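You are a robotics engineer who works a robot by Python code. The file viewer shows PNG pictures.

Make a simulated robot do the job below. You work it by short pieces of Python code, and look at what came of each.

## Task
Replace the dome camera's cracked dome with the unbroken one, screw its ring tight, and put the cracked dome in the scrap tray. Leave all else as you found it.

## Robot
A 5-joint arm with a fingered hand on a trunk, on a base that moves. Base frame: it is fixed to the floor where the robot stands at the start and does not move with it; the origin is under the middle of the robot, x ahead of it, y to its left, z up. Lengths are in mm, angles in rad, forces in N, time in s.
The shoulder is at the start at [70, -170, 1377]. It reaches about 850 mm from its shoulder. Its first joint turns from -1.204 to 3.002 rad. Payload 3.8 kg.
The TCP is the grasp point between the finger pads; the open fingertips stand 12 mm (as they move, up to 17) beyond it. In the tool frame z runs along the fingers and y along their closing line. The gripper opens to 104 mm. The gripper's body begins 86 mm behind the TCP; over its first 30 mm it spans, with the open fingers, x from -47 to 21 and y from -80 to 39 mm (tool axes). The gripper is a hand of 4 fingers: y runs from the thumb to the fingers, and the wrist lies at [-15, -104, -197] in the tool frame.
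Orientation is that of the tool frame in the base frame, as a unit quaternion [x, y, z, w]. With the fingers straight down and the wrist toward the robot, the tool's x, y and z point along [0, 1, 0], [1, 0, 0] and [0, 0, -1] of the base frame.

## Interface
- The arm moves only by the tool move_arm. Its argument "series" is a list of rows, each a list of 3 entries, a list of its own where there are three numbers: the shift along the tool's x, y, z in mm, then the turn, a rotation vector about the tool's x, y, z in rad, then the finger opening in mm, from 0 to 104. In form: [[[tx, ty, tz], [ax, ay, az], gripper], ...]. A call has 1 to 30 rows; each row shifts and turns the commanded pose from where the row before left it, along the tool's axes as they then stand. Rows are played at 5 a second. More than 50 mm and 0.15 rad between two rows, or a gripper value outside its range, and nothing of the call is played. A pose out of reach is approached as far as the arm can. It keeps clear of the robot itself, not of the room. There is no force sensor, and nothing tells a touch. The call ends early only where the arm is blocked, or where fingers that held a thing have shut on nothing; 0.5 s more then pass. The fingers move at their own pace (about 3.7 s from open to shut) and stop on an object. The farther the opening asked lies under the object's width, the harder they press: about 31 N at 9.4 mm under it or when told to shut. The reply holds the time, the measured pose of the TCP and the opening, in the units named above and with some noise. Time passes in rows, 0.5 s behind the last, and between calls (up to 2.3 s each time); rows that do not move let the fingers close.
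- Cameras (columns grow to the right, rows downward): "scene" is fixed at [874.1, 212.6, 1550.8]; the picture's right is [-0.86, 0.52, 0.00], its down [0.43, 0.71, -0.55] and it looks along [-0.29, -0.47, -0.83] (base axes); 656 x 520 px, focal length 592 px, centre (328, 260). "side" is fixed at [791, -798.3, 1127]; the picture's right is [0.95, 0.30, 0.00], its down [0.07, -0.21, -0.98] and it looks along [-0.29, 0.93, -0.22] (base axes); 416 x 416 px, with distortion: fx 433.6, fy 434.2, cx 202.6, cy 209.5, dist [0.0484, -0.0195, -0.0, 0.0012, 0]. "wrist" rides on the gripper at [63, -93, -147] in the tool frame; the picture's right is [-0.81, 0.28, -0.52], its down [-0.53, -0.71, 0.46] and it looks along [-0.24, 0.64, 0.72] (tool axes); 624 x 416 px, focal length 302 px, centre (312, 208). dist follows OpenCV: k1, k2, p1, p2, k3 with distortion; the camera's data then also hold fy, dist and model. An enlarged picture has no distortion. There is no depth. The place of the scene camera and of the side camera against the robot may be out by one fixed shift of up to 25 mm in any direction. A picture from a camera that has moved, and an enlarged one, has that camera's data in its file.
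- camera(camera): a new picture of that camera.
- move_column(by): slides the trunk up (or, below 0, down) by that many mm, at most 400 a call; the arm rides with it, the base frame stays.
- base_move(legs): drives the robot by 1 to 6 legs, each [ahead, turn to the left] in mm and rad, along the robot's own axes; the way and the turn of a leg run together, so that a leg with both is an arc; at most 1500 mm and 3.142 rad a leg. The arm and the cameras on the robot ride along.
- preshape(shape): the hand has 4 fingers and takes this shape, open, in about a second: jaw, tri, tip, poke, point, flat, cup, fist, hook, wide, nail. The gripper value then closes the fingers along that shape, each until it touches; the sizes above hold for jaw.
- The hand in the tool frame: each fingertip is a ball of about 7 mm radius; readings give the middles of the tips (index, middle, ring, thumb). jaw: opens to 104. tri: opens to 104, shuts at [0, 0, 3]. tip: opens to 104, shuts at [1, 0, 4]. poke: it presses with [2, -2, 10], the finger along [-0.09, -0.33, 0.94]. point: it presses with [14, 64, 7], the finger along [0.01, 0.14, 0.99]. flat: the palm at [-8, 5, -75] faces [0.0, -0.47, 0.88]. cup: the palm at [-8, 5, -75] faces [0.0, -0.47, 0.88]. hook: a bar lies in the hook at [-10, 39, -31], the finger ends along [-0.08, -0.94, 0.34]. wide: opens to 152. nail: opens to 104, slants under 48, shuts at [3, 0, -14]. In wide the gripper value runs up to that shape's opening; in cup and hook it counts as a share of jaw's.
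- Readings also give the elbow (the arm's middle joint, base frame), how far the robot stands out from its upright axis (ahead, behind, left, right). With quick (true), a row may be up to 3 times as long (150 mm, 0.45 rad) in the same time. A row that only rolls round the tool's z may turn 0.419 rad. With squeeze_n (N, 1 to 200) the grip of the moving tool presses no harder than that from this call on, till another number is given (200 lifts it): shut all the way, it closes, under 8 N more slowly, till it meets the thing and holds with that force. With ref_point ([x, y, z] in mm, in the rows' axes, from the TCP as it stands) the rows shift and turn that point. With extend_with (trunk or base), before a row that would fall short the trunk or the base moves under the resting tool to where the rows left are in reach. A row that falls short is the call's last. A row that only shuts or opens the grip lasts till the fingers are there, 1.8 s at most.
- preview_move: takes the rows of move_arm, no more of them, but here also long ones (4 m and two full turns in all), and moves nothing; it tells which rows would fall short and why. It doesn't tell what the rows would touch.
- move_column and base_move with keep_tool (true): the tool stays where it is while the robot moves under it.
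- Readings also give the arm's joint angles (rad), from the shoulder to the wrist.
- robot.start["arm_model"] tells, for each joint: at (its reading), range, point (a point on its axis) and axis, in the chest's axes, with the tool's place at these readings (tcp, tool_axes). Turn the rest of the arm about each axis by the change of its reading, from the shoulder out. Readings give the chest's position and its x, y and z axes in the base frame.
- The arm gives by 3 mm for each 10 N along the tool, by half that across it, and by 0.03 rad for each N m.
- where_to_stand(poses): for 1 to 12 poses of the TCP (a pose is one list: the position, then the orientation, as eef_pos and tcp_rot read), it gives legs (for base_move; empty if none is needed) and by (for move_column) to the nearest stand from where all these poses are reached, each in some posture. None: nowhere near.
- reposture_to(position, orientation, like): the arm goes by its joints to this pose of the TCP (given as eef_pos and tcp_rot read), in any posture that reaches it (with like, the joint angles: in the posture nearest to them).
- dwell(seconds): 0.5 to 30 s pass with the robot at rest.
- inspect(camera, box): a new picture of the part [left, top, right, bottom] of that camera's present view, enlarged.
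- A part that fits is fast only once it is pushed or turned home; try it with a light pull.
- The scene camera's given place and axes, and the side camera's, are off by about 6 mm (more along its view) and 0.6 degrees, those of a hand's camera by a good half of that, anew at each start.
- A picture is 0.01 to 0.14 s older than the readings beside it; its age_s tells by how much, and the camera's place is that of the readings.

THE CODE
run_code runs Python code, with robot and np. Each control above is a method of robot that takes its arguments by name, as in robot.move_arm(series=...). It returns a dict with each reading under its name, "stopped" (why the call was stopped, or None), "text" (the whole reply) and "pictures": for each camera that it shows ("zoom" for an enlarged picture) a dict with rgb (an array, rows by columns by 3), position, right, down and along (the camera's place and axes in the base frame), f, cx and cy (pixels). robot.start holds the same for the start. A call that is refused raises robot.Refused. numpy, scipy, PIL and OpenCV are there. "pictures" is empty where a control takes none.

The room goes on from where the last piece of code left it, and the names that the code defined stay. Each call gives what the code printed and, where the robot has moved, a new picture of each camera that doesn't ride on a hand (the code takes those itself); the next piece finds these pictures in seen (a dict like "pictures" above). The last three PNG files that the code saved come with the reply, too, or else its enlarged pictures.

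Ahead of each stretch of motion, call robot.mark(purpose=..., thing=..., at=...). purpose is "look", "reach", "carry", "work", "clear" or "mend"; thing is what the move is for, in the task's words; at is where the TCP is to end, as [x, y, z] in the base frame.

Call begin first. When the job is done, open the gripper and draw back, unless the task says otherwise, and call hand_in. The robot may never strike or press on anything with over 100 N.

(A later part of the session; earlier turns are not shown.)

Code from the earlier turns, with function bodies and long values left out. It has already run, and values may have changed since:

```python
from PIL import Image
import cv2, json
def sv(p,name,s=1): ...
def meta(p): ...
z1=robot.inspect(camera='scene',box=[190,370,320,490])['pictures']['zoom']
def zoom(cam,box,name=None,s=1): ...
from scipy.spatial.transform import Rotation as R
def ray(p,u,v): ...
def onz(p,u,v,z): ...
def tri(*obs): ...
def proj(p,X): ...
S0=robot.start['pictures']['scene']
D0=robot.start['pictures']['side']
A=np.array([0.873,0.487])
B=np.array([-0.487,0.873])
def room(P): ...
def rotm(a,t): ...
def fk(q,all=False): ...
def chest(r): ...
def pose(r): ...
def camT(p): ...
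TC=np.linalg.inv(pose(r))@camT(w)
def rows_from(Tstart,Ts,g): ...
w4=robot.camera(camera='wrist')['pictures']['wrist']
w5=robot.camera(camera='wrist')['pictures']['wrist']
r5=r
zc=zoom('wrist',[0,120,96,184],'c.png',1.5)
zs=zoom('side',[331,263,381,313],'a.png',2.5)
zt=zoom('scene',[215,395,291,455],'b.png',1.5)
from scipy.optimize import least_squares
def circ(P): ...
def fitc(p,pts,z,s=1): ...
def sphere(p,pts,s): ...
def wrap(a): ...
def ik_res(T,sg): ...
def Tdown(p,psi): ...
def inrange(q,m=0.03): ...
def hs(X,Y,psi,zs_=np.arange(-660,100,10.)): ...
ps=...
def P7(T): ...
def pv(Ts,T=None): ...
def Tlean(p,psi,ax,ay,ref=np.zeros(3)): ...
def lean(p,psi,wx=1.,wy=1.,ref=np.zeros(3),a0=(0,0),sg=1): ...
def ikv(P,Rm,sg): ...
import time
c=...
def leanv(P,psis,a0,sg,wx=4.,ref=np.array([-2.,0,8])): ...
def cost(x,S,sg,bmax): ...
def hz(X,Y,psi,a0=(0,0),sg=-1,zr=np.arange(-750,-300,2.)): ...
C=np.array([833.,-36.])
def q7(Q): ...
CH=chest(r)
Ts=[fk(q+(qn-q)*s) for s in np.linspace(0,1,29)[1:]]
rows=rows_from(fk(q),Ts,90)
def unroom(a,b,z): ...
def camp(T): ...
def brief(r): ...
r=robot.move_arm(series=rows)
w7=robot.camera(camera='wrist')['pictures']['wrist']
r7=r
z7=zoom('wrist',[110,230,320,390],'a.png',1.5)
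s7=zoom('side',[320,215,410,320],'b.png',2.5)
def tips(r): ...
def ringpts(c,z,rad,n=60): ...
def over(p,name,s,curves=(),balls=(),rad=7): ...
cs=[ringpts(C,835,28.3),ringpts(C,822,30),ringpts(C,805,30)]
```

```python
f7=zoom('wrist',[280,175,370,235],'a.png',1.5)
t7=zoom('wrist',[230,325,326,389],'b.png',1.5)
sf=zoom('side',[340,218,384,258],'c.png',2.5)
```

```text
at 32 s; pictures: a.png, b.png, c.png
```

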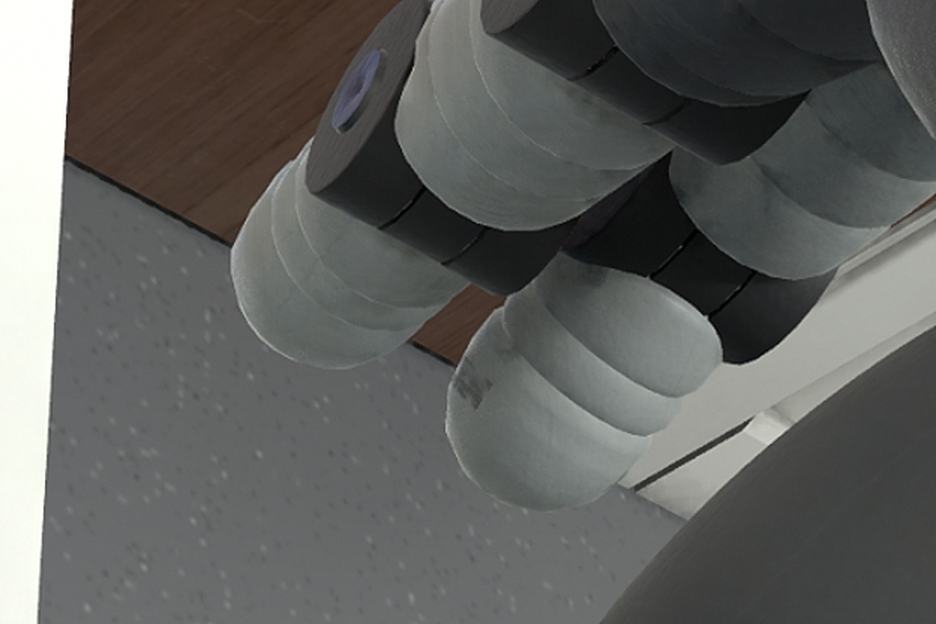

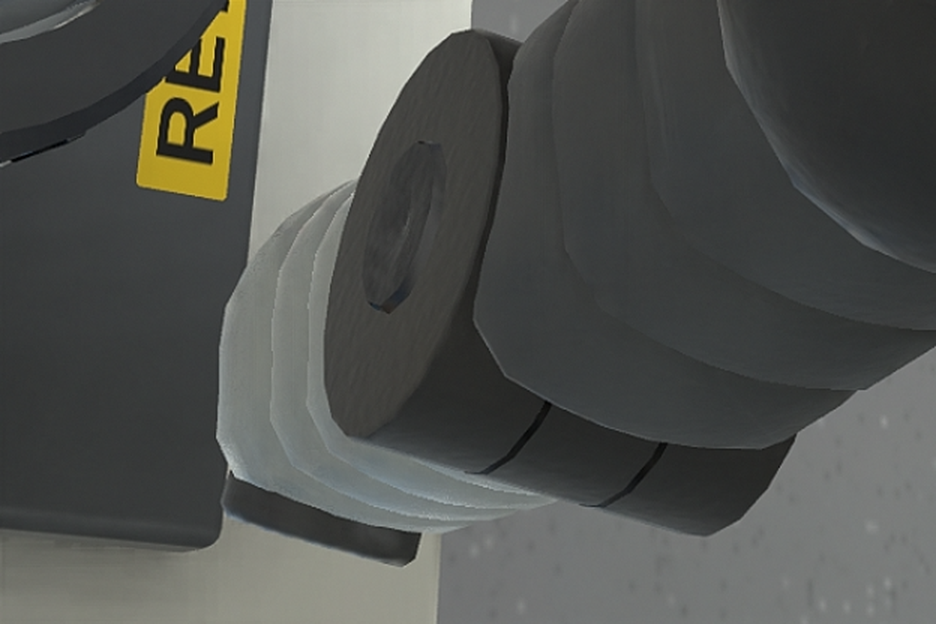

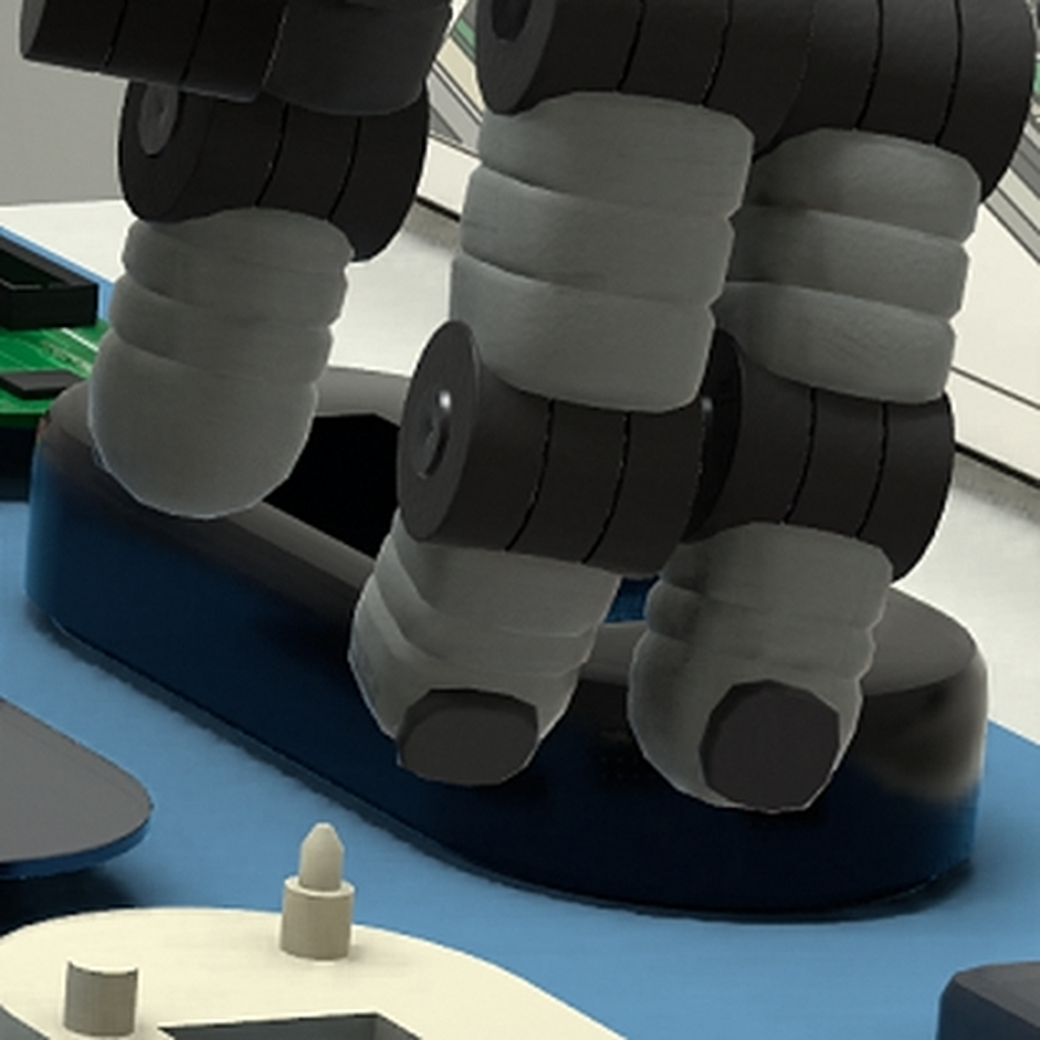

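```python
W0=robot.start['pictures']['wrist']
PIC={'z1':(z1,'scene',None),'S0':(S0,'scene',None),'zt':(zt,'scene',None),'s7':(s7,'side',None),'zs':(zs,'side',None),'sf':(sf,'side',None),'D0':(D0,'side',None),'dc':(c,'side',None),
     'zc':(zc,'wrist',5),'w5':(w5,'wrist',5),'z7':(z7,'wrist',7),'w7':(w7,'wrist',7),'f7':(f7,'wrist',None),'t7':(t7,'wrist',None),'W0':(W0,'wrist',0),'w4':(w4,'wrist',4)}
OBS=[ # picture, point, u, v, scale, sigma in mm at the point
('z1','c1',272,46,1,.7),('z1','c2',538,197,1,.7),('z1','c3',87,316,1,.7),('z1','c4',362,486,1,.7),
('s7','c1',309,987,2.5,.7),('s7','c2',50,760,2.5,.7),('s7','c3',832,935,2.5,.7),
('zc','c1',659,579,1.5,.7),('zc','c3',670,262,1.5,.7),
('z7','c3',279,32,1.5,.7),('z7','c1',655,157,1.5,.7),('z7','c4',114,541,1.5,.7),('z7','c2',615,585,1.5,1.),
('W0','c2',120+231/5.2,153/5.2,1,1),('W0','c1',120+528/5.2,265/5.2,1,1),('W0','c3',120+525/5.2,98/5.2,1,1),
('zt','k',464,143,1.5,.5),('zs','k',423,197,2.5,.5),('zc','k',393,165,1.5,.5),('z7','k',635,243,1.5,.7),
('S0','b1',195.5,376.5,1,1.5),('w7','b1',370,320,1.5,1.5),('w5','b1',156,264,1.5,2),('W0','b1',120+674/5.2,273/5.2,1,1),
('S0','b2',175.5,402.5,1,1.5),('w7','b2',316,297,1.5,1.5),('w5','b2',154,245,1.5,2),('W0','b2',120+668/5.2,206/5.2,1,1),
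('f7','I7',328,270,1.5,.7),('f7','M7',543,414,1.5,.7),('t7','T7',370,352,1.5,1.),
('sf','I7',746,695,2.5,.7),('sf','M7',466,655,2.5,.7),('sf','T7',203,405,2.5,.7),
]
KNOWN=dict(zip(['I7','M7','R7','T7'],tips(r7)))
KNOWN.update(zip(['I0','M0','R0','T0'],tips(robot.start)))
# start fingertips from the earlier enlargements
OBS+=[('S0','T0',280+911/4.92,192/4.92,1,1.),('S0','I0',280+590/4.92,341/4.92,1,1.),('S0','M0',280+553/4.92,313/4.92,1,1.5),
      ('dc','M0',168,178,2,1.5)][:3]
def corr(p,e):
    M=camT(p)@se3(e);o=dict(p);o.update(position=M[:3,3],right=M[:3,0],down=M[:3,1],along=M[:3,2]);return o
def se3(e):
    M=np.eye(4);M[:3,:3]=R.from_rotvec(e[3:]).as_matrix();M[:3,3]=e[:3];return M
def bundle(verbose=True):
    names=sorted({o[1] for o in OBS if o[1] not in KNOWN});ids=sorted({v[2] for v in PIC.values() if v[2] is not None})
    X0=[tri(*[(PIC[o[0]][0],o[2]/o[4],o[3]/o[4]) for o in OBS if o[1]==n])[0] for n in names]
    sc=np.array([1,1,1,1e-3,1e-3,1e-3])
    def un(x):
        E={k:x[6*i:6*i+6]*sc for i,k in enumerate(['scene','side','wrist']+ids)};n=6*(3+len(ids))
        return E,{**KNOWN,**dict(zip(names,x[n:].reshape(-1,3)))}
    def f(x):
        E,P=un(x);out=[]
        for pn,n,u,v,s,sg in OBS:
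            p,cam,i=PIC[pn];p=corr(p,E[cam]+(E[i] if i is not None else 0));o,d=ray(p,u/s,v/s);out+=list(np.cross(P[n]-o,d)/sg)
        for k in ('scene','side'): out+=list(E[k]/[10,10,12,.008,.008,.008])
        out+=list(E['wrist']/[4,4,4,.005,.005,.005])
        for i in ids: out+=list(E[i]/[.5,.5,.5,.002,.002,.002])
        zz=np.array([P[k][2] for k in ('c1','c2','c3','c4')]);out+=list((zz-zz.mean())/.3)
        return np.array(out)
    o=least_squares(f,np.r_[np.zeros(6*(3+len(ids))),np.ravel(X0)],loss='soft_l1',f_scale=2);E,P=un(o.x)
    if verbose:
        for k in E: print(k,E[k][:3],E[k][3:]*1e3)
        sd=np.sqrt(np.diag(np.linalg.inv(o.jac.T@o.jac)))[6*(3+len(ids)):].reshape(-1,3)
        for n,s_ in zip(names,sd): print(n,P[n],s_.round(1))
        print([(a[0],a[1],round(float(np.linalg.norm(e)*a[5]),1)) for a,e in zip(OBS,o.fun[:3*len(OBS)].reshape(-1,3))])
    return E,P
E,PP=bundle()
def cs_(p): return corr(p,E['scene'])
def cd_(p): return corr(p,E['side'])
def cw_(p): return corr(p,E['wrist'])
zp=np.mean([PP[k][2] for k in ('c1','c2','c3','c4')]);print('plate',np.mean([PP[k] for k in ('c1','c2','c3','c4')],0))
print('scene',fitc(cs_(zt),[(783,420),(460,746),(715,635),(235,655),(600,715)],zp,1.5))
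print('side',fitc(cd_(zs),[(118,730),(170,800),(300,872),(550,918),(750,905),(860,858)],zp,2.5))
print('w5',fitc(cw_(zc),[(98,330),(150,395),(290,450),(400,460),(500,442),(540,410)],zp,1.5))
print('w7',fitc(cw_(z7),[(297,315),(315,238),(365,182),(318,400),(370,449),(430,463)],zp,1.5))
```

```text
scene [-1.098  4.059  0.911] [-1.636 -1.44   2.691]
side [7.401 1.967 4.505] [-0.784  3.764 -1.432]
wrist [ 6.296 -2.84   3.357] [-7.34   0.211 -0.719]
0 [-0.014 -0.003  0.018] [-0.44  -0.399 -0.016]
4 [-0.  0.  0.] [-0. -0. -0.]
5 [-0.024  0.04  -0.014] [-0.386 -0.287 -0.383]
7 [-0.057  0.103  0.038] [-0.725 -0.008  0.081]
b1 [ 871.505 -137.915  804.604] [1.2 1.3 1.5]
b2 [ 907.558 -118.377  803.776] [1.2 1.3 1.6]
c1 [ 820.676 -101.907  803.741] [0.7 1.1 1. ]
c2 [774.469 -18.623 803.621] [0.8 1.2 1. ]
c3 [903.956 -55.582 803.857] [0.8 1.2 1. ]
c4 [857.526  27.831 803.74 ] [0.8 1.3 1.1]
k [829.924 -44.679 856.517] [0.6 1.1 0.8]
[('z1', 'c1', 0.4), ('z1', 'c2', 0.3), ('z1', 'c3', 0.6), ('z1', 'c4', 0.3), ('s7', 'c1', 0.5), ('s7', 'c2', 0.4), ('s7', 'c3', 0.1), ('zc', 'c1', 0.2), ('zc', 'c3', 0.3), ('z7', 'c3', 0.2), ('z7', 'c1', 0.4), ('z7', 'c4', 0.3), ('z7', 'c2', 0.5), ('W0', 'c2', 1.1), ('W0', 'c1', 0.1), ('W0', 'c3', 1.2), ('zt', 'k', 0.2), ('zs', 'k', 0.1), ('zc', 'k', 0.1), ('z7', 'k', 0.5), ('S0', 'b1', 0.6), ('w7', 'b1', 0.6), ('w5', 'b1', 0.7), ('W0', 'b1', 0.3), ('S0', 'b2', 1.2), ('w7', 'b2', 0.2), ('w5', 'b2', 1.7), ('W0', 'b2', 0.3), ('f7', 'I7', 1.0), ('f7', 'M7', 0.3), ('t7', 'T7', 0.6), ('sf', 'I7', 0.6), ('sf', 'M7', 0.2), ('sf', 'T7', 0.4), ('S0', 'T0', 0.9), ('S0', 'I0', 1.2), ('S0', 'M0', 0.7)]
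plate [839.157 -37.07  803.74 ]
scene (array([839.05 , -37.133]), np.float64(30.07), np.float64(0.43))
side (array([839.183, -35.865]), np.float64(29.94), np.float64(0.39))
w5 (array([841.009, -35.926]), np.float64(30.47), np.float64(0.24))
w7 (array([839.226, -38.054]), np.float64(30.7), np.float64(0.26))
at 32 s; pictures: none, as the robot has not moved
```

```python
C=np.array([839.2,-37.0])
def zfit(p,pts,s,cen):
    f=lambda x:[np.linalg.norm(onz(p,u/s,v/s,x[0])[:2]-cen)-x[1] for u,v in pts]
    return least_squares(f,[825,28]).x
print('top',zfit(cd_(zs),[(160,420),(230,342),(520,573),(800,555),(880,490),(820,413),(280,522)],2.5,C))
print('chamfer',zfit(cd_(zs),[(141,425),(200,503),(350,563),(520,595),(700,602),(850,570),(897,515)],2.5,C))
print('bottom',zfit(cd_(zs),[(133,560),(230,645),(400,708),(560,733),(750,731),(860,697),(888,660)],2.5,C))
print('base',zfit(cd_(zs),[(118,730),(170,800),(300,872),(550,918),(750,905),(860,858)],2.5,C))
d,an=sphere(cd_(zs),[(259,360),(300,235),(400,152),(530,125),(660,165),(760,270),(792,400)],2.5);o=cd_(zs)['position'];t=(C-o[:2])@d[:2]/(d[:2]@d[:2]);print('dome',o+d*t,t*np.sin(an))
def avg(n=8):
    rs=[robot.camera(camera='side') for i in range(n)];return rs
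x=robot.camera(camera='side');print(x['text'],x.keys())
```

```text
top [832.922  28.461]
chamfer [831.628  29.917]
bottom [820.501  30.317]
base [804.25   29.934]
dome [839.377 -37.01  838.808] 20.872337335761678
taken dict_keys(['stopped', 'text', 'taken', 'pictures'])
at 32 s; pictures: none, as the robot has not moved
```

```python
KEY='fingertips at the last pose, as now bent (base frame)'
def prev(rows):
    x=robot.preview_move(series=rows);return x['text'].split('\nfingertips')[0],np.array(x[KEY])
for i in range(3): print(prev([[[0,0,0],[0,0,0],90]]))
print(tips(r))
print('model',(chest(r)@fk(r['joint angles']))[:3,3],'meas',r['eef_pos'],R.from_matrix((chest(r)@fk(r['joint angles']))[:3,:3].T@pose(r)[:3,:3]).as_rotvec())
REF=np.array([0,0,5.6]);BETA=np.radians(-8)
def plan(Pw,psi,a0=(0,BETA),wx=2.,ref=None,CHs=None,sg=-1):
    """world point for the grip centre, yaw in the chest frame (deg) -> reachable tool pose in the world"""
    CHs=CH if CHs is None else CHs;ref=REF if ref is None else ref
    P=(np.linalg.inv(CHs)@np.r_[Pw,1])[:3]
    a,Q=leanv(P,np.radians([psi]),a0,sg,wx=wx,ref=ref)
    if a is None: raise ValueError(f'no solution {Pw} {psi}')
    return CHs@Tlean(P,np.radians(psi),*a[0],ref),a[0],Q[0]
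CH=chest(r)
Ts=[plan(np.r_[C,z],-135,wx=1.)[0] for z in np.linspace(900,827,6)]+[plan(np.r_[C,827],p)[0] for p in np.linspace(-135,-50,12)[1:]]
print(prev(rows_from(pose(r),Ts,80)))
for dz in (1,2,3,5,8,-1,-2,-3,-5,-8):
    T2=[T.copy() for T in Ts]
    for T in T2[5:]: T[2,3]+=dz
    print(dz,prev(rows_from(pose(r),T2,80))[0][:150])
```

```text
('every row is in reach', array([[856., -84., 922.],
       [838., -88., 925.],
       [817., -25., 978.],
       [823.,  16., 912.]]))
('every row is in reach', array([[856., -84., 922.],
       [838., -88., 925.],
       [817., -25., 978.],
       [823.,  16., 912.]]))
('every row is in reach', array([[856., -84., 922.],
       [838., -88., 925.],
       [817., -25., 978.],
       [823.,  16., 912.]]))
[[854.199 -85.919 919.514]
 [837.251 -89.589 921.256]
 [816.674 -27.574 975.532]
 [823.177  14.253 909.212]]
model [835.163 -35.934 918.334] meas [834.9, -37.0, 918.5] [ 0.001 -0.003  0.001]
('every row is in reach', array([[890., -19., 831.],
       [893., -36., 835.],
       [833., -49., 894.],
       [788., -42., 831.]]))
1 every row is in reach
2 every row is in reach
3 every row is in reach
5 every row is in reach
8 every row is in reach
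-1 every row is in reach
-2 every row is in reach
-3 every row is in reach
-5 every row is in reach
-8 every row is in reach
at 32 s; pictures: scene, side
```

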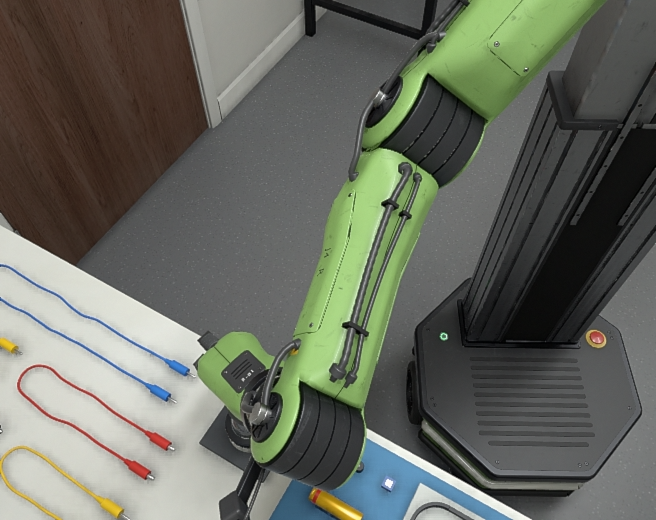

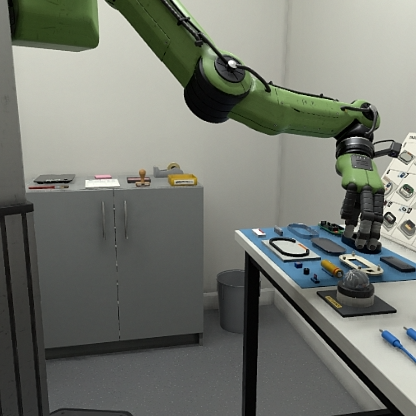

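```python
rng=np.random.default_rng(0)
def cmdpose(r,n=14):
    F=np.array(r['fingertips']);X=[];Y=[]
    for i in range(n):
        d=rng.uniform(-.7,.7,3);Y.append(prev([[list(map(float,d)),[0,0,0],60]])[1]);X.append(F+d)
    X=np.vstack(X);Y=np.vstack(Y);Rm=R.align_vectors(Y-Y.mean(0),X-X.mean(0))[0].as_matrix()
    T=np.eye(4);T[:3,:3]=Rm;T[:3,3]=Y.mean(0)-Rm@X.mean(0);return T
def dT(Ta,Tb): return np.r_[Tb[:3,3]-Ta[:3,3],1e3*R.from_matrix(Tb[:3,:3]@Ta[:3,:3].T).as_rotvec()].round(1)
t0=time.time();TCMD=cmdpose(r);print(time.time()-t0,TCMD[:3,3],dT(TCMD,pose(r)),dT(TCMD,cmdpose(r)))
TCs=[np.linalg.inv(pose(a))@camT(b_) for a,b_ in [(robot.start,W0),(r5,w5),(r7,w7)]]
for T in TCs: print(dT(TC,T))
for p in (w7,z7,f7,t7)+tuple(robot.camera(camera='wrist')['pictures']['wrist'] for i in range(3)): print(dT(TCMD,camT(p)@np.linalg.inv(TC)))
```

```text
0.8934521675109863 [835.275 -34.934 921.382] [ -0.4  -2.1  -2.9   5.8   3.2 -12. ] [ 0.  -0.1  0.1  1.2 -0.4  0.4]
[-1.9 -0.9 -2.2 -1.  -0.  -2.9]
[-1.7  0.8 -0.9 -0.8  0.7 -4.5]
[-0.7 -0.6 -0.1 -1.6  2.8 -4.7]
[-0.2 -1.9 -2.9  5.5  0.8 -6.8]
[-0.2 -1.9 -2.9  5.5  0.8 -6.8]
[-0.2 -1.9 -2.9  5.5  0.8 -6.8]
[-0.2 -1.9 -2.9  5.5  0.8 -6.8]
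[-0.2 -1.9 -2.9  5.5  0.8 -6.8]
[-0.2 -1.9 -2.9  5.5  0.8 -6.8]
[-0.2 -1.9 -2.9  5.5  0.8 -6.8]
at 32 s; pictures: scene, side
```

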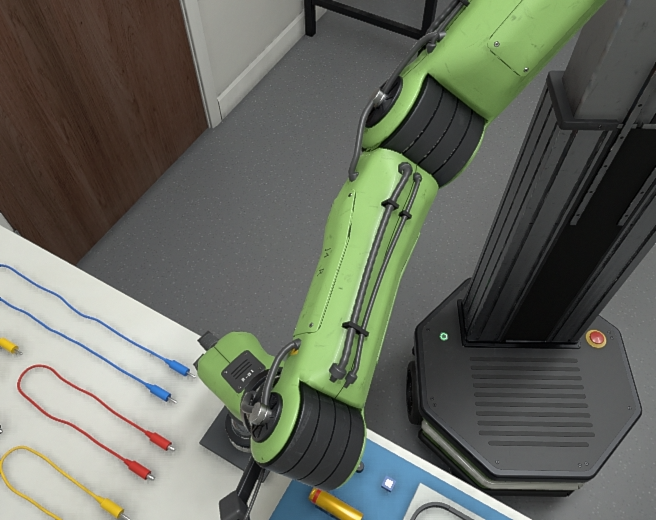

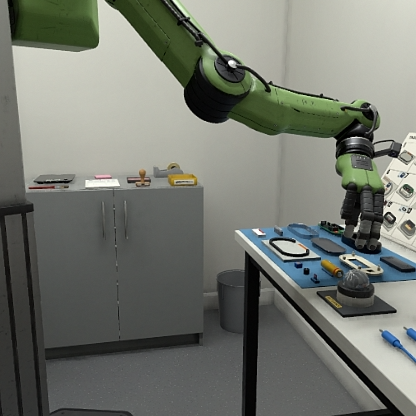

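```python
TCs.append(TC.copy())
def meanT(L):
    T=np.eye(4);T[:3,3]=np.mean([t[:3,3] for t in L],0);T[:3,:3]=R.from_matrix([t[:3,:3] for t in L]).mean().as_matrix();return T
CHl=[chest(r)]
def sense():
    global TC,TM,wp,CH
    wp=robot.camera(camera='wrist')['pictures']['wrist']
    TCs.append(np.linalg.inv(pose(r))@camT(wp));TC=meanT(TCs);TM=camT(wp)@np.linalg.inv(TC)
def tipsw(): return np.array(r['fingertips'])@TM[:3,:3].T+TM[:3,3]
def go(Ts,g,check=True,**kw):
    global r,TCMD
    rows=rows_from(TCMD,Ts,g)
    if check:
        t=prev(rows)[0]
        if not t.startswith('every'): raise RuntimeError(t)
    r=robot.move_arm(series=rows,**kw);sense()
    Tn=cmdpose(r,24);e=dT(Ts[-1],Tn)
    ok=np.abs(e[:3]).max()<.6 and np.abs(e[3:]).max()<6
    TCMD=meanT([Ts[-1],Ts[-1],Tn]) if ok else Tn
    ex=[l for l in r['text'].split('\n') if not l.startswith(('time','eef','tcp','grip_w','shape','fingert','joint','elbow','trunk','robot x','stands','chest'))]
    print('t',r['time'],'grip',r['grip_width'],'trunk',r['trunk travel left (down, up)'][0],'ref',(TM@np.r_[REF,1])[:3].round(1),'meas-cmd',dT(TCMD,TM),'' if ok else f'CMD RESET {e}',r['stopped'] or '',ex or '')
    return ok and not r['stopped']
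robot.mark(purpose='reach',thing="dome camera's ring",at=[839,-37,833])
Ts=[plan(np.r_[C,z],-135,wx=wx_)[0] for z,wx_ in zip([900,882,864,848,836,830],[1,1.2,1.4,1.6,1.8,2])]
go(Ts,78);print(r['fingertips']);print(tipsw())
def rings(dz=0): return [ringpts(C,833+dz,28.4),ringpts(C,820.5+dz,30.2),ringpts(C,804.2,30)]
def look(wbox=[200,160,410,360],sbox=[325,255,395,320],cur=None):
    global pw,ps
    pw=cw_(zoom('wrist',wbox));ps=cd_(zoom('side',sbox));cur=rings() if cur is None else cur
    over(pw,'a.png',1.5,cur,tipsw()[[0,1,3]]);over(ps,'b.png',2,cur,tipsw()[[0,1,3]])
look()
```

```text
t 34.1 grip 77.0 trunk -869.0 ref [840.  -36.6 829.8] meas-cmd [ 0.7 -0.6 -0.3 -3.   8.6  0.2] CMD RESET [ 0.1  0.9  0.   3.7 -7.8 -9.8]  
[[8.9, 46.5, 4.4], [-9.0, 46.1, 4.0], [-24.6, -6.6, -55.0], [-0.1, -46.3, 2.9]]
[[858.659 -80.164 830.123]
 [841.332 -83.473 833.217]
 [823.674 -32.702 893.317]
 [830.535   8.722 831.952]]
at 34 s; pictures: scene, side, a.png, b.png
```

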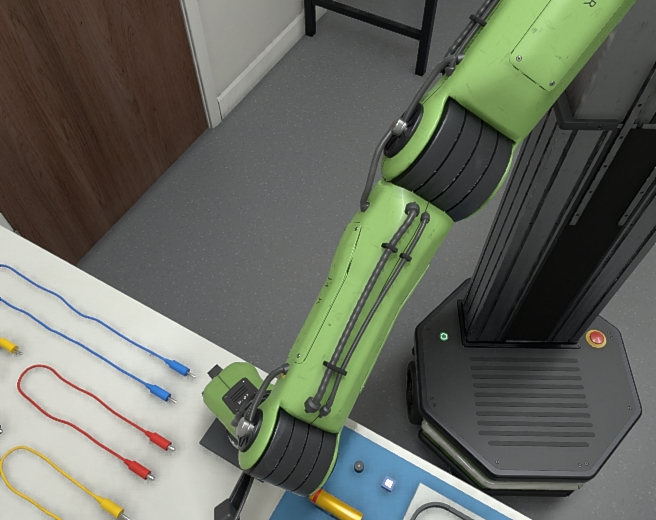

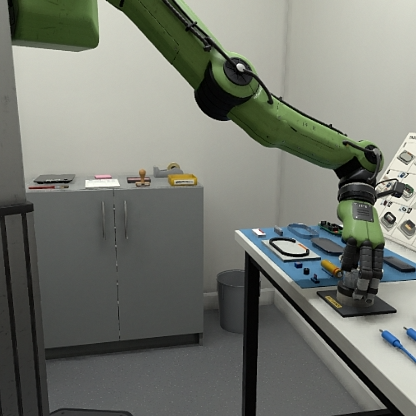

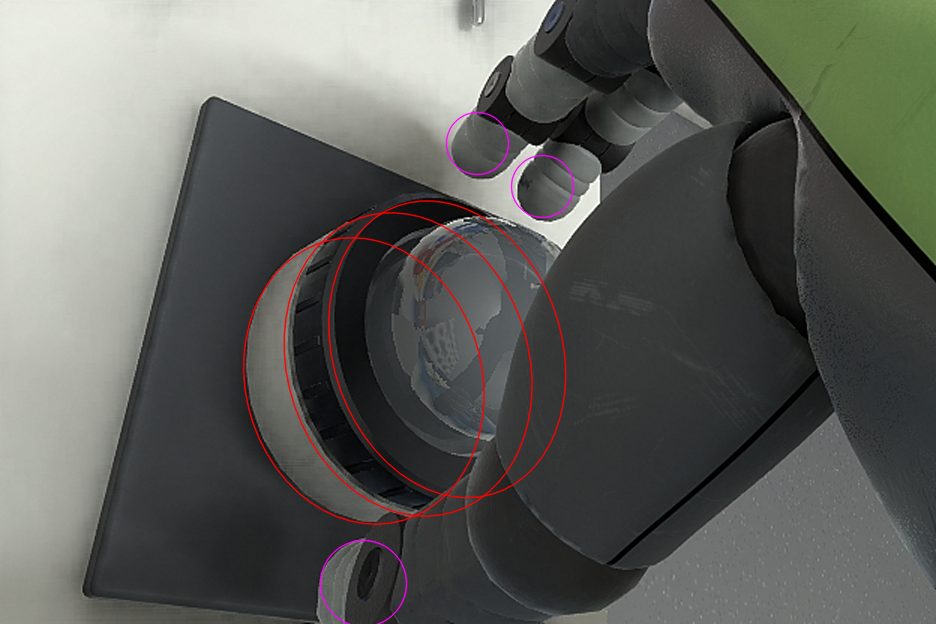

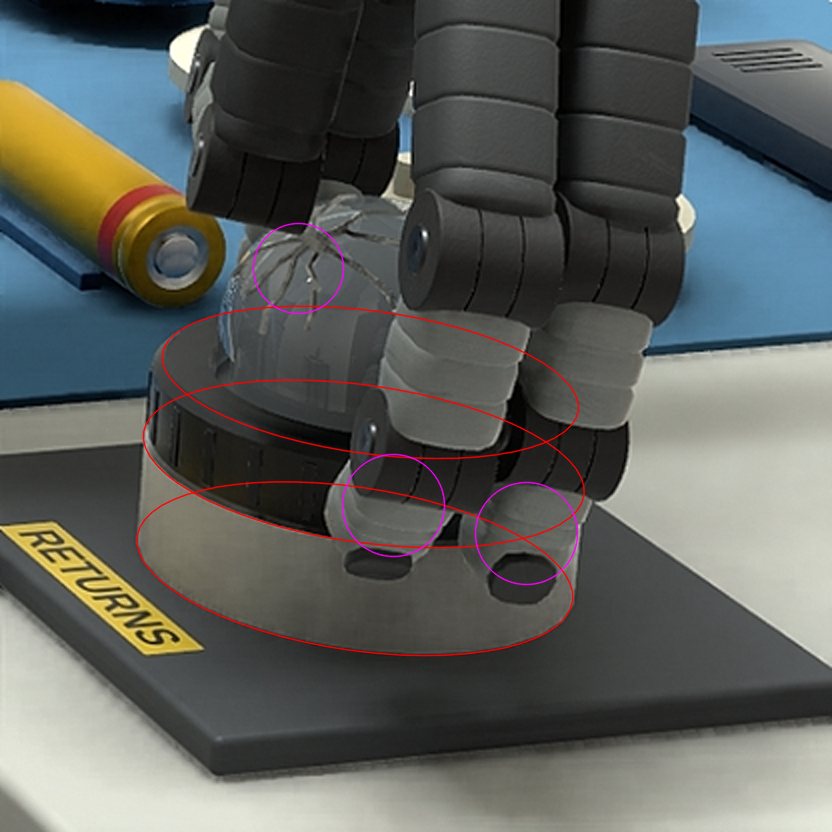

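```python
def cmdpose(r=None,n=None):
    global FT
    z=[0.,0.,0.];b0=prev([[z,z,60]])[1];cols=[]
    for i in range(3):
        d=np.eye(3)[i]*1500;cols.append((prev([[list(map(float,d)),z,60]])[1]-b0).mean(0)/1500)
    Rm=R.from_matrix(np.array(cols).T).as_matrix();M=[];Y=[]
    for rv in ([0,0,0],[3,0,0],[0,3,0],[0,0,3])*2:
        d=rng.uniform(-.7,.7,3);y=prev([[list(map(float,d)),list(map(float,rv)),60]])[1];Rr=Rm@R.from_rotvec(rv).as_matrix()
        for k in range(4):
            m=np.zeros((3,15));m[:,:3]=np.eye(3);m[:,3+3*k:6+3*k]=Rr;M.append(m);Y.append(y[k]-Rm@d)
    x=np.linalg.lstsq(np.vstack(M),np.ravel(Y),rcond=None)[0];FT=x[3:].reshape(4,3)
    T=np.eye(4);T[:3,:3]=Rm;T[:3,3]=x[:3];return T
t0=time.time();TCMD=cmdpose();print(time.time()-t0,dT(Ts[-1],TCMD),dT(TCMD,TM),dT(TCMD,pose(r)));print(FT)
```

```text
6.478821754455566 [  0.2   0.5   0.    4.5  -0.7 -11.5] [ 0.6 -0.1 -0.2 -3.8  1.6  2. ] [ 0.8  0.2  0.1 -2.7  0.2  2.4]
[[  9.032  45.942   3.996]
 [ -9.112  45.912   4.107]
 [-24.855  -7.067 -55.116]
 [ -0.174 -47.157   3.265]]
at 34 s; pictures: scene, side
```

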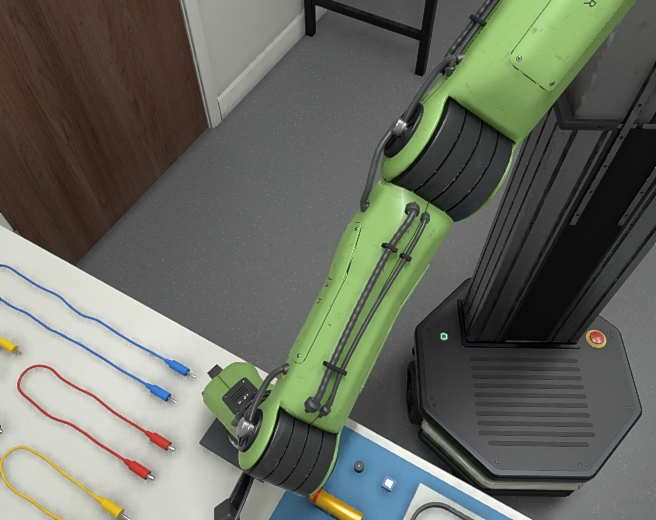

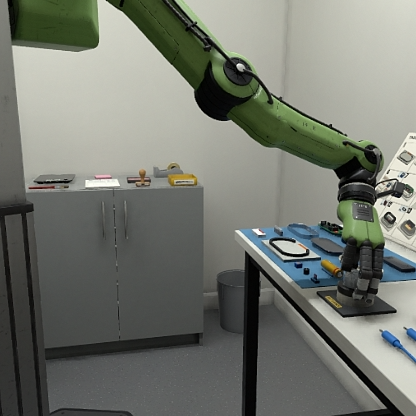

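```python
REF=np.array([0,0,4.5])
def go(Ts,g,check=True,**kw):
    global r,TCMD
    rows=rows_from(TCMD,Ts,g)
    for x in rows:
        if np.abs(x[0]).max()<1e-6 and np.abs(x[1]).max()<1e-8: x[0]=[0,0,0];x[1]=[0,0,0]
    if check:
        t=prev(rows)[0]
        if not t.startswith('every'): raise RuntimeError(t)
    r=robot.move_arm(series=rows,**kw);sense()
    ex=[l for l in r['text'].split('\n') if not l.startswith(('time','eef','tcp','grip_w','shape','fingert','joint','elbow','trunk','robot x','stands','chest'))]
    y=prev([[[0,0,0],[0,0,0],60]])[1];e=(y-(np.array(r['fingertips'])@Ts[-1][:3,:3].T+Ts[-1][:3,3]))
    ok=not ex and not r['stopped'] and np.abs(e.mean(0)).max()<.9 and np.abs(e).max()<2
    TCMD=Ts[-1] if ok else cmdpose()
    print('t',r['time'],'grip',r['grip_width'],'trunk',r['trunk travel left (down, up)'][0],'ref',(TM@np.r_[REF,1])[:3].round(1),'meas-cmd',dT(TCMD,TM),'' if ok else f'CMD CHECK {dT(Ts[-1],TCMD)}',r['stopped'] or '',ex or '')
    return not ex and not r['stopped']
robot.mark(purpose='reach',thing="dome camera's ring",at=[839,-37,832])
T=plan(np.r_[C,827.2],-135)[0]
go([T,T,T],[72,48,48]);print(r['fingertips']);tw=tipsw();print(tw,circ(tw[[0,1,3]]))
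look()
```

```text
t 35.8 grip 48.2 trunk -869.0 ref [839.9 -36.6 826.4] meas-cmd [ 0.7  0.4 -0.8  2.4  1.5 -2.1]   
[[8.9, 33.4, 4.1], [-8.9, 32.3, 4.5], [-25.4, -6.0, -61.8], [0.3, -34.9, 3.2]]
[[855.862 -67.239 825.67 ]
 [838.38  -70.017 827.88 ]
 [823.508 -33.816 895.726]
 [832.763  -2.411 827.544]] (array([841.887, -35.689]), np.float64(34.51), np.float64(0.0))
at 36 s; pictures: scene, side, a.png, b.png
```

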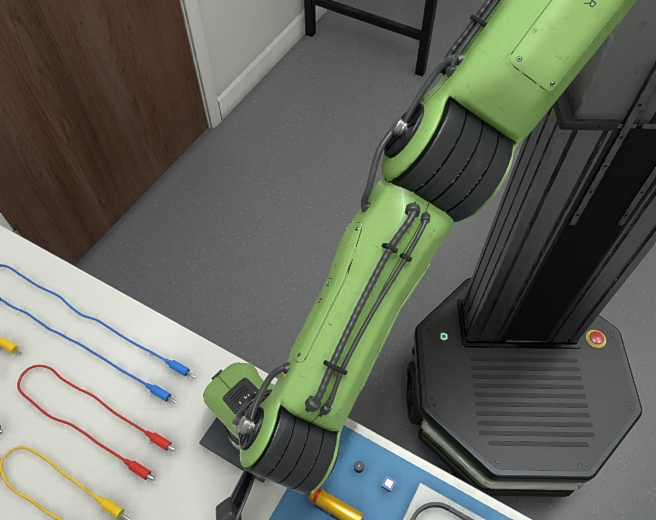

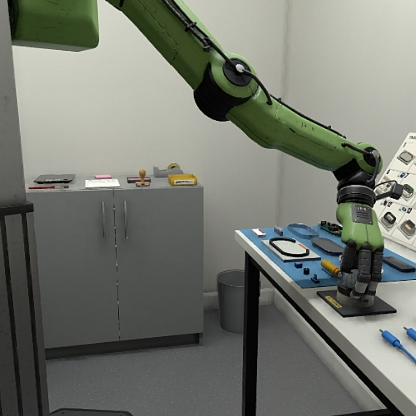

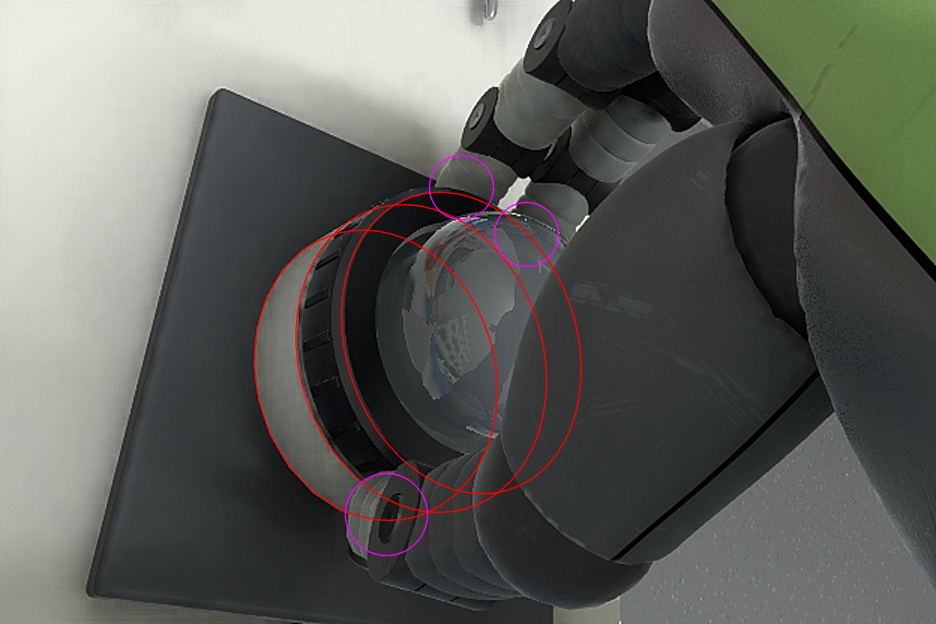

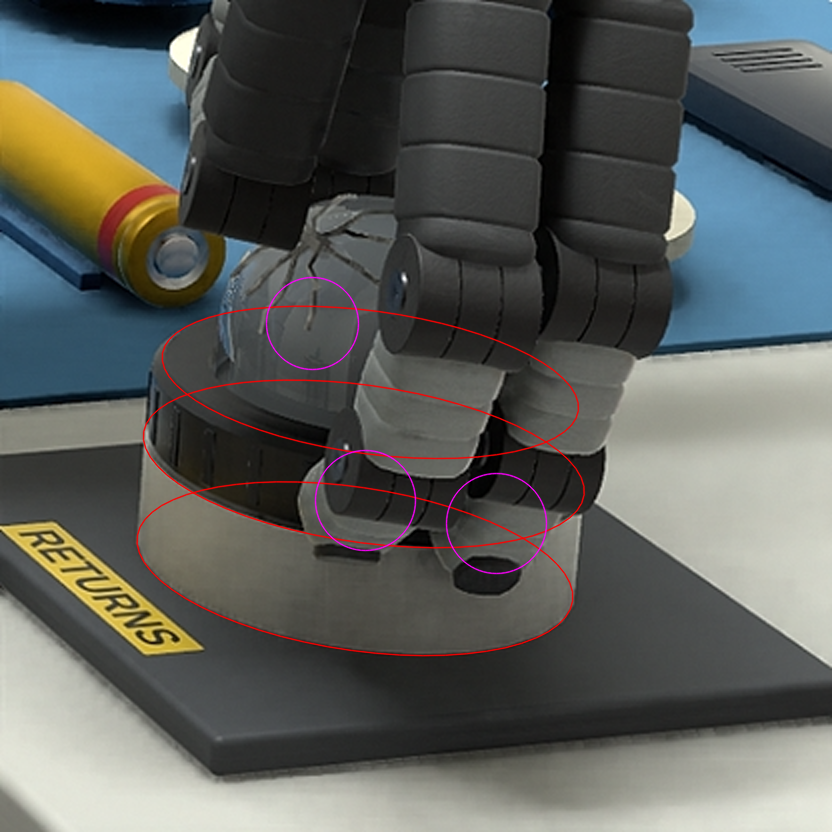

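```python
def unwrap(p,az0,az1,z0=812,z1=846,rad=30.2,cen=None,k=6):
    cen=C if cen is None else cen
    az=np.radians(np.arange(az0,az1,1/k));zz=np.arange(z1,z0,-1/k)
    P=np.stack(np.broadcast_arrays(cen[0]+rad*np.cos(az)[None],cen[1]+rad*np.sin(az)[None],zz[:,None]),-1)
    uv=proj(p,P).astype(np.float32);im=cv2.remap(np.array(p['rgb']).astype(np.uint8),uv[...,0],uv[...,1],cv2.INTER_CUBIC)
    im=(255*(im/255.)**0.55).astype(np.uint8)
    for z in range(int(z0)+3,int(z1),5): cv2.putText(im,f'-{z}',(0,int((z1-z)*k)+4),0,0.35,(255,0,0))
    for a_ in range(-360,360,15):
        if az0<a_<az1: cv2.line(im,(int((a_-az0)*k),0),(int((a_-az0)*k),8),(255,0,0))
    return im
UW=[]
def ringlook(n=4):
    global ps,pw
    ps=cd_(zoom('side',[331,263,381,313]));UW.append(unwrap(ps,-170,-20));Image.fromarray(np.vstack(UW[-n:])).save('c.png')
    pw=cw_(zoom('wrist',[220,190,400,350]));over(pw,'a.png',1.5,[ringpts(C,804.2,30)]);sv(ps,'b.png',2)
UW.append(unwrap(cd_(zs),-170,-20));ringlook()
robot.mark(purpose='work',thing="dome camera's ring",at=[839,-37,832])
ZG=827.5
go([plan(np.r_[C,ZG],p)[0] for p in (-131,-125,-119,-113)],44);print(r['fingertips']);ringlook()
```

```text
t 37.2 grip 48.7 trunk -869.0 ref [839.6 -37.7 827.4] meas-cmd [ 0.4 -0.7 -0.1 -2.9  0.8 -2.6]   
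[[9.4, 32.4, 4.4], [-9.6, 30.6, 4.4], [-25.3, -3.8, -65.4], [0.6, -36.5, 3.8]]
at 37 s; pictures: scene, side, c.png, a.png, b.png
```

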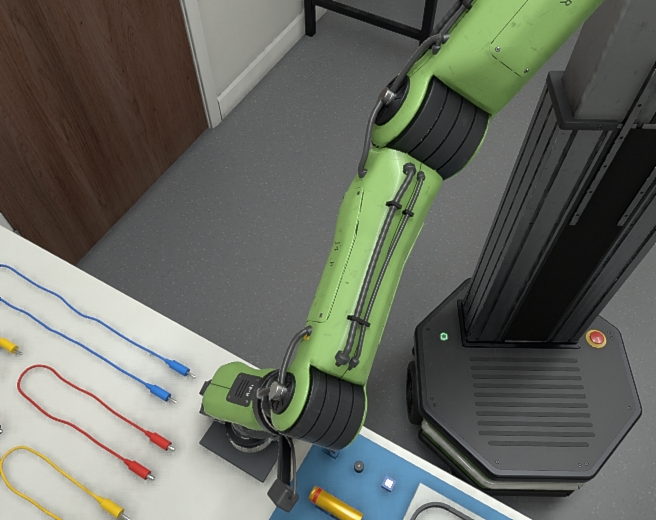

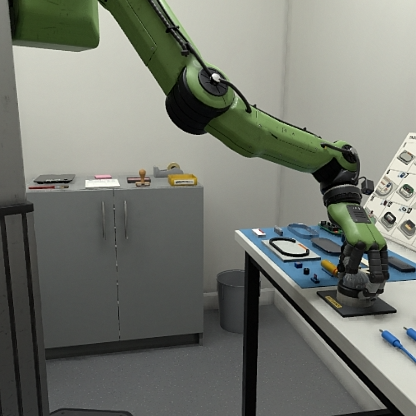

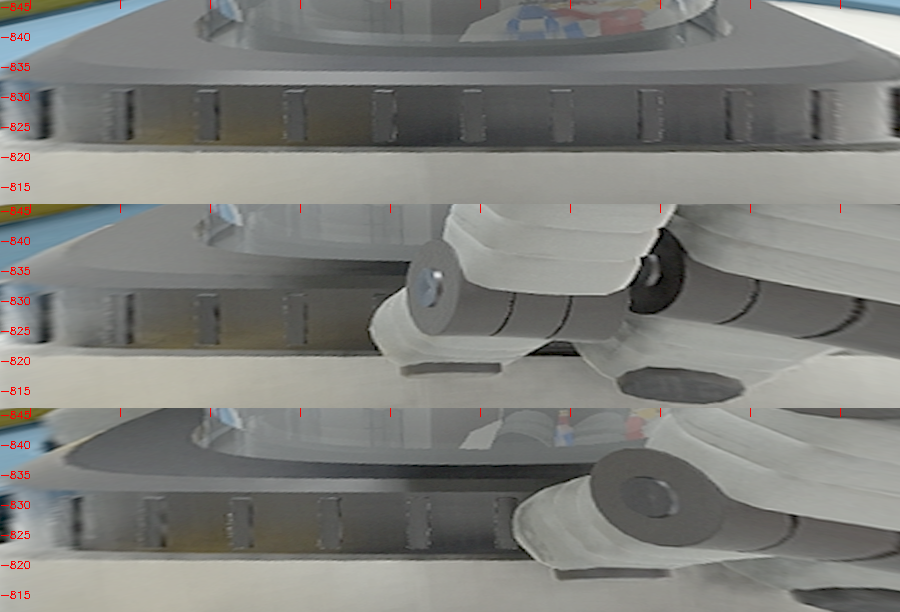

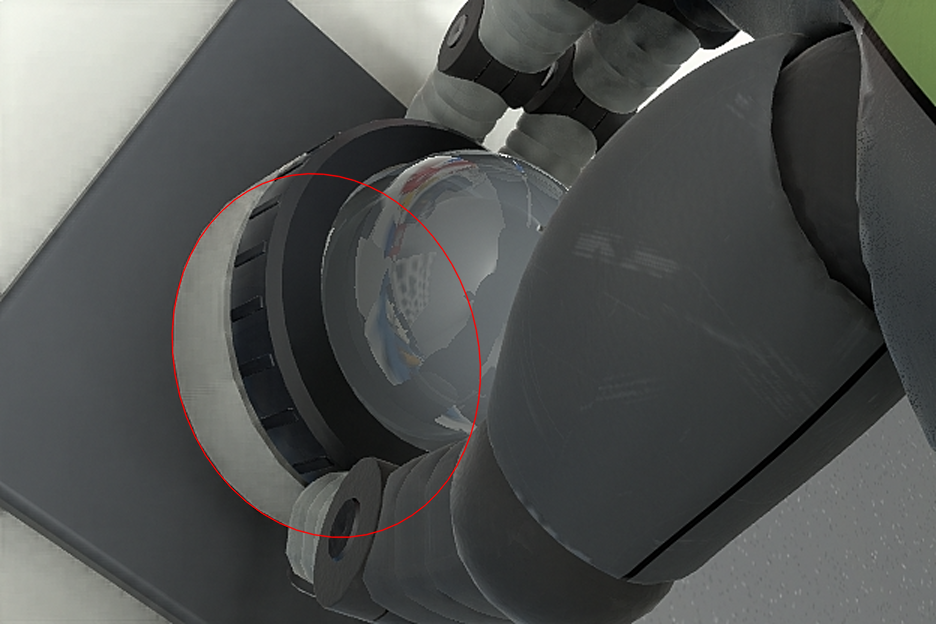

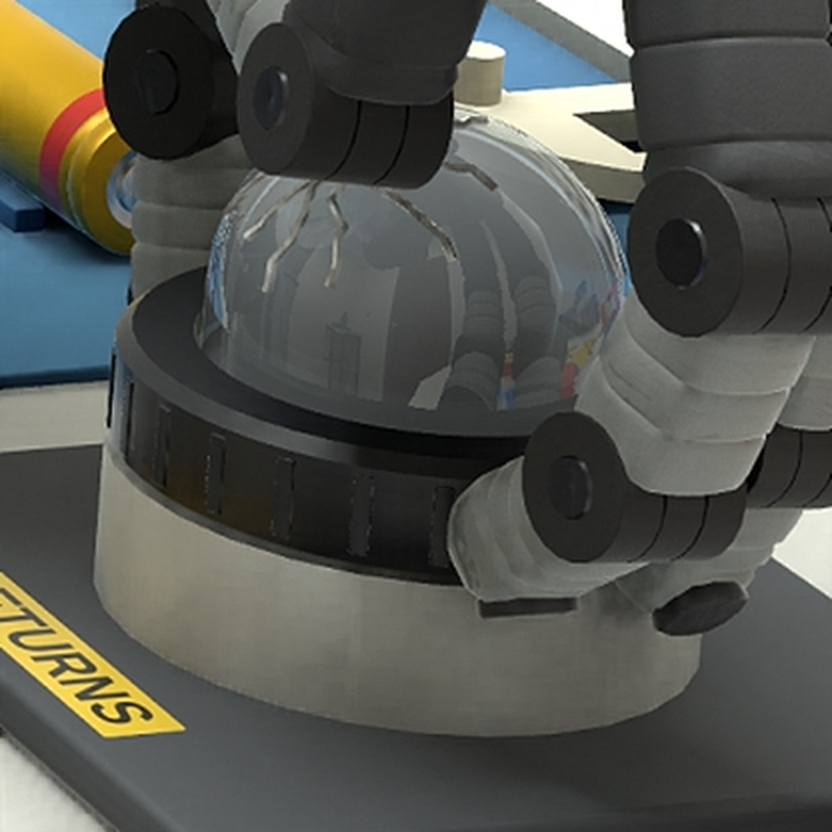

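```python
for p in (-145,-140,-135,-50,-45,-40,-35,-30):
    try: T,a,Q=plan(np.r_[C,828],p);print(p,np.degrees(a).round(1),Q)
    except Exception as e: print(e)
pp=np.linspace(-113,-45,10)[1:]
go([plan(np.r_[C,ZG+0.5*(p+113)/68],p)[0] for p in pp],44);print(r['fingertips']);ringlook()
```

```text
-145 [-0.2 -8.4] [ 0.538  0.573  0.38  -1.469  2.044]
-140 [-0.5 -8.7] [ 0.456  0.572  0.524 -1.508  1.996]
-135 [-0.4 -8.4] [ 0.381  0.573  0.651 -1.526  1.953]
-50 [ -1.6 -11.1] [-0.248  0.708  1.344 -0.861  1.071]
-45 [ -2.  -12.1] [-0.269  0.716  1.349 -0.804  1.011]
no solution [839.2 -37.  828. ] -40
no solution [839.2 -37.  828. ] -35
no solution [839.2 -37.  828. ] -30
t 39.4 grip 49.3 trunk -869.0 ref [840.1 -37.1 827.7] meas-cmd [ 0.9 -0.1 -0.3 -4.9  2.   1. ]   
[[10.6, 34.0, 3.9], [-9.1, 32.8, 4.3], [-25.3, -3.8, -65.4], [-1.5, -33.3, 2.5]]
at 39 s; pictures: scene, side, c.png, a.png, b.png
```

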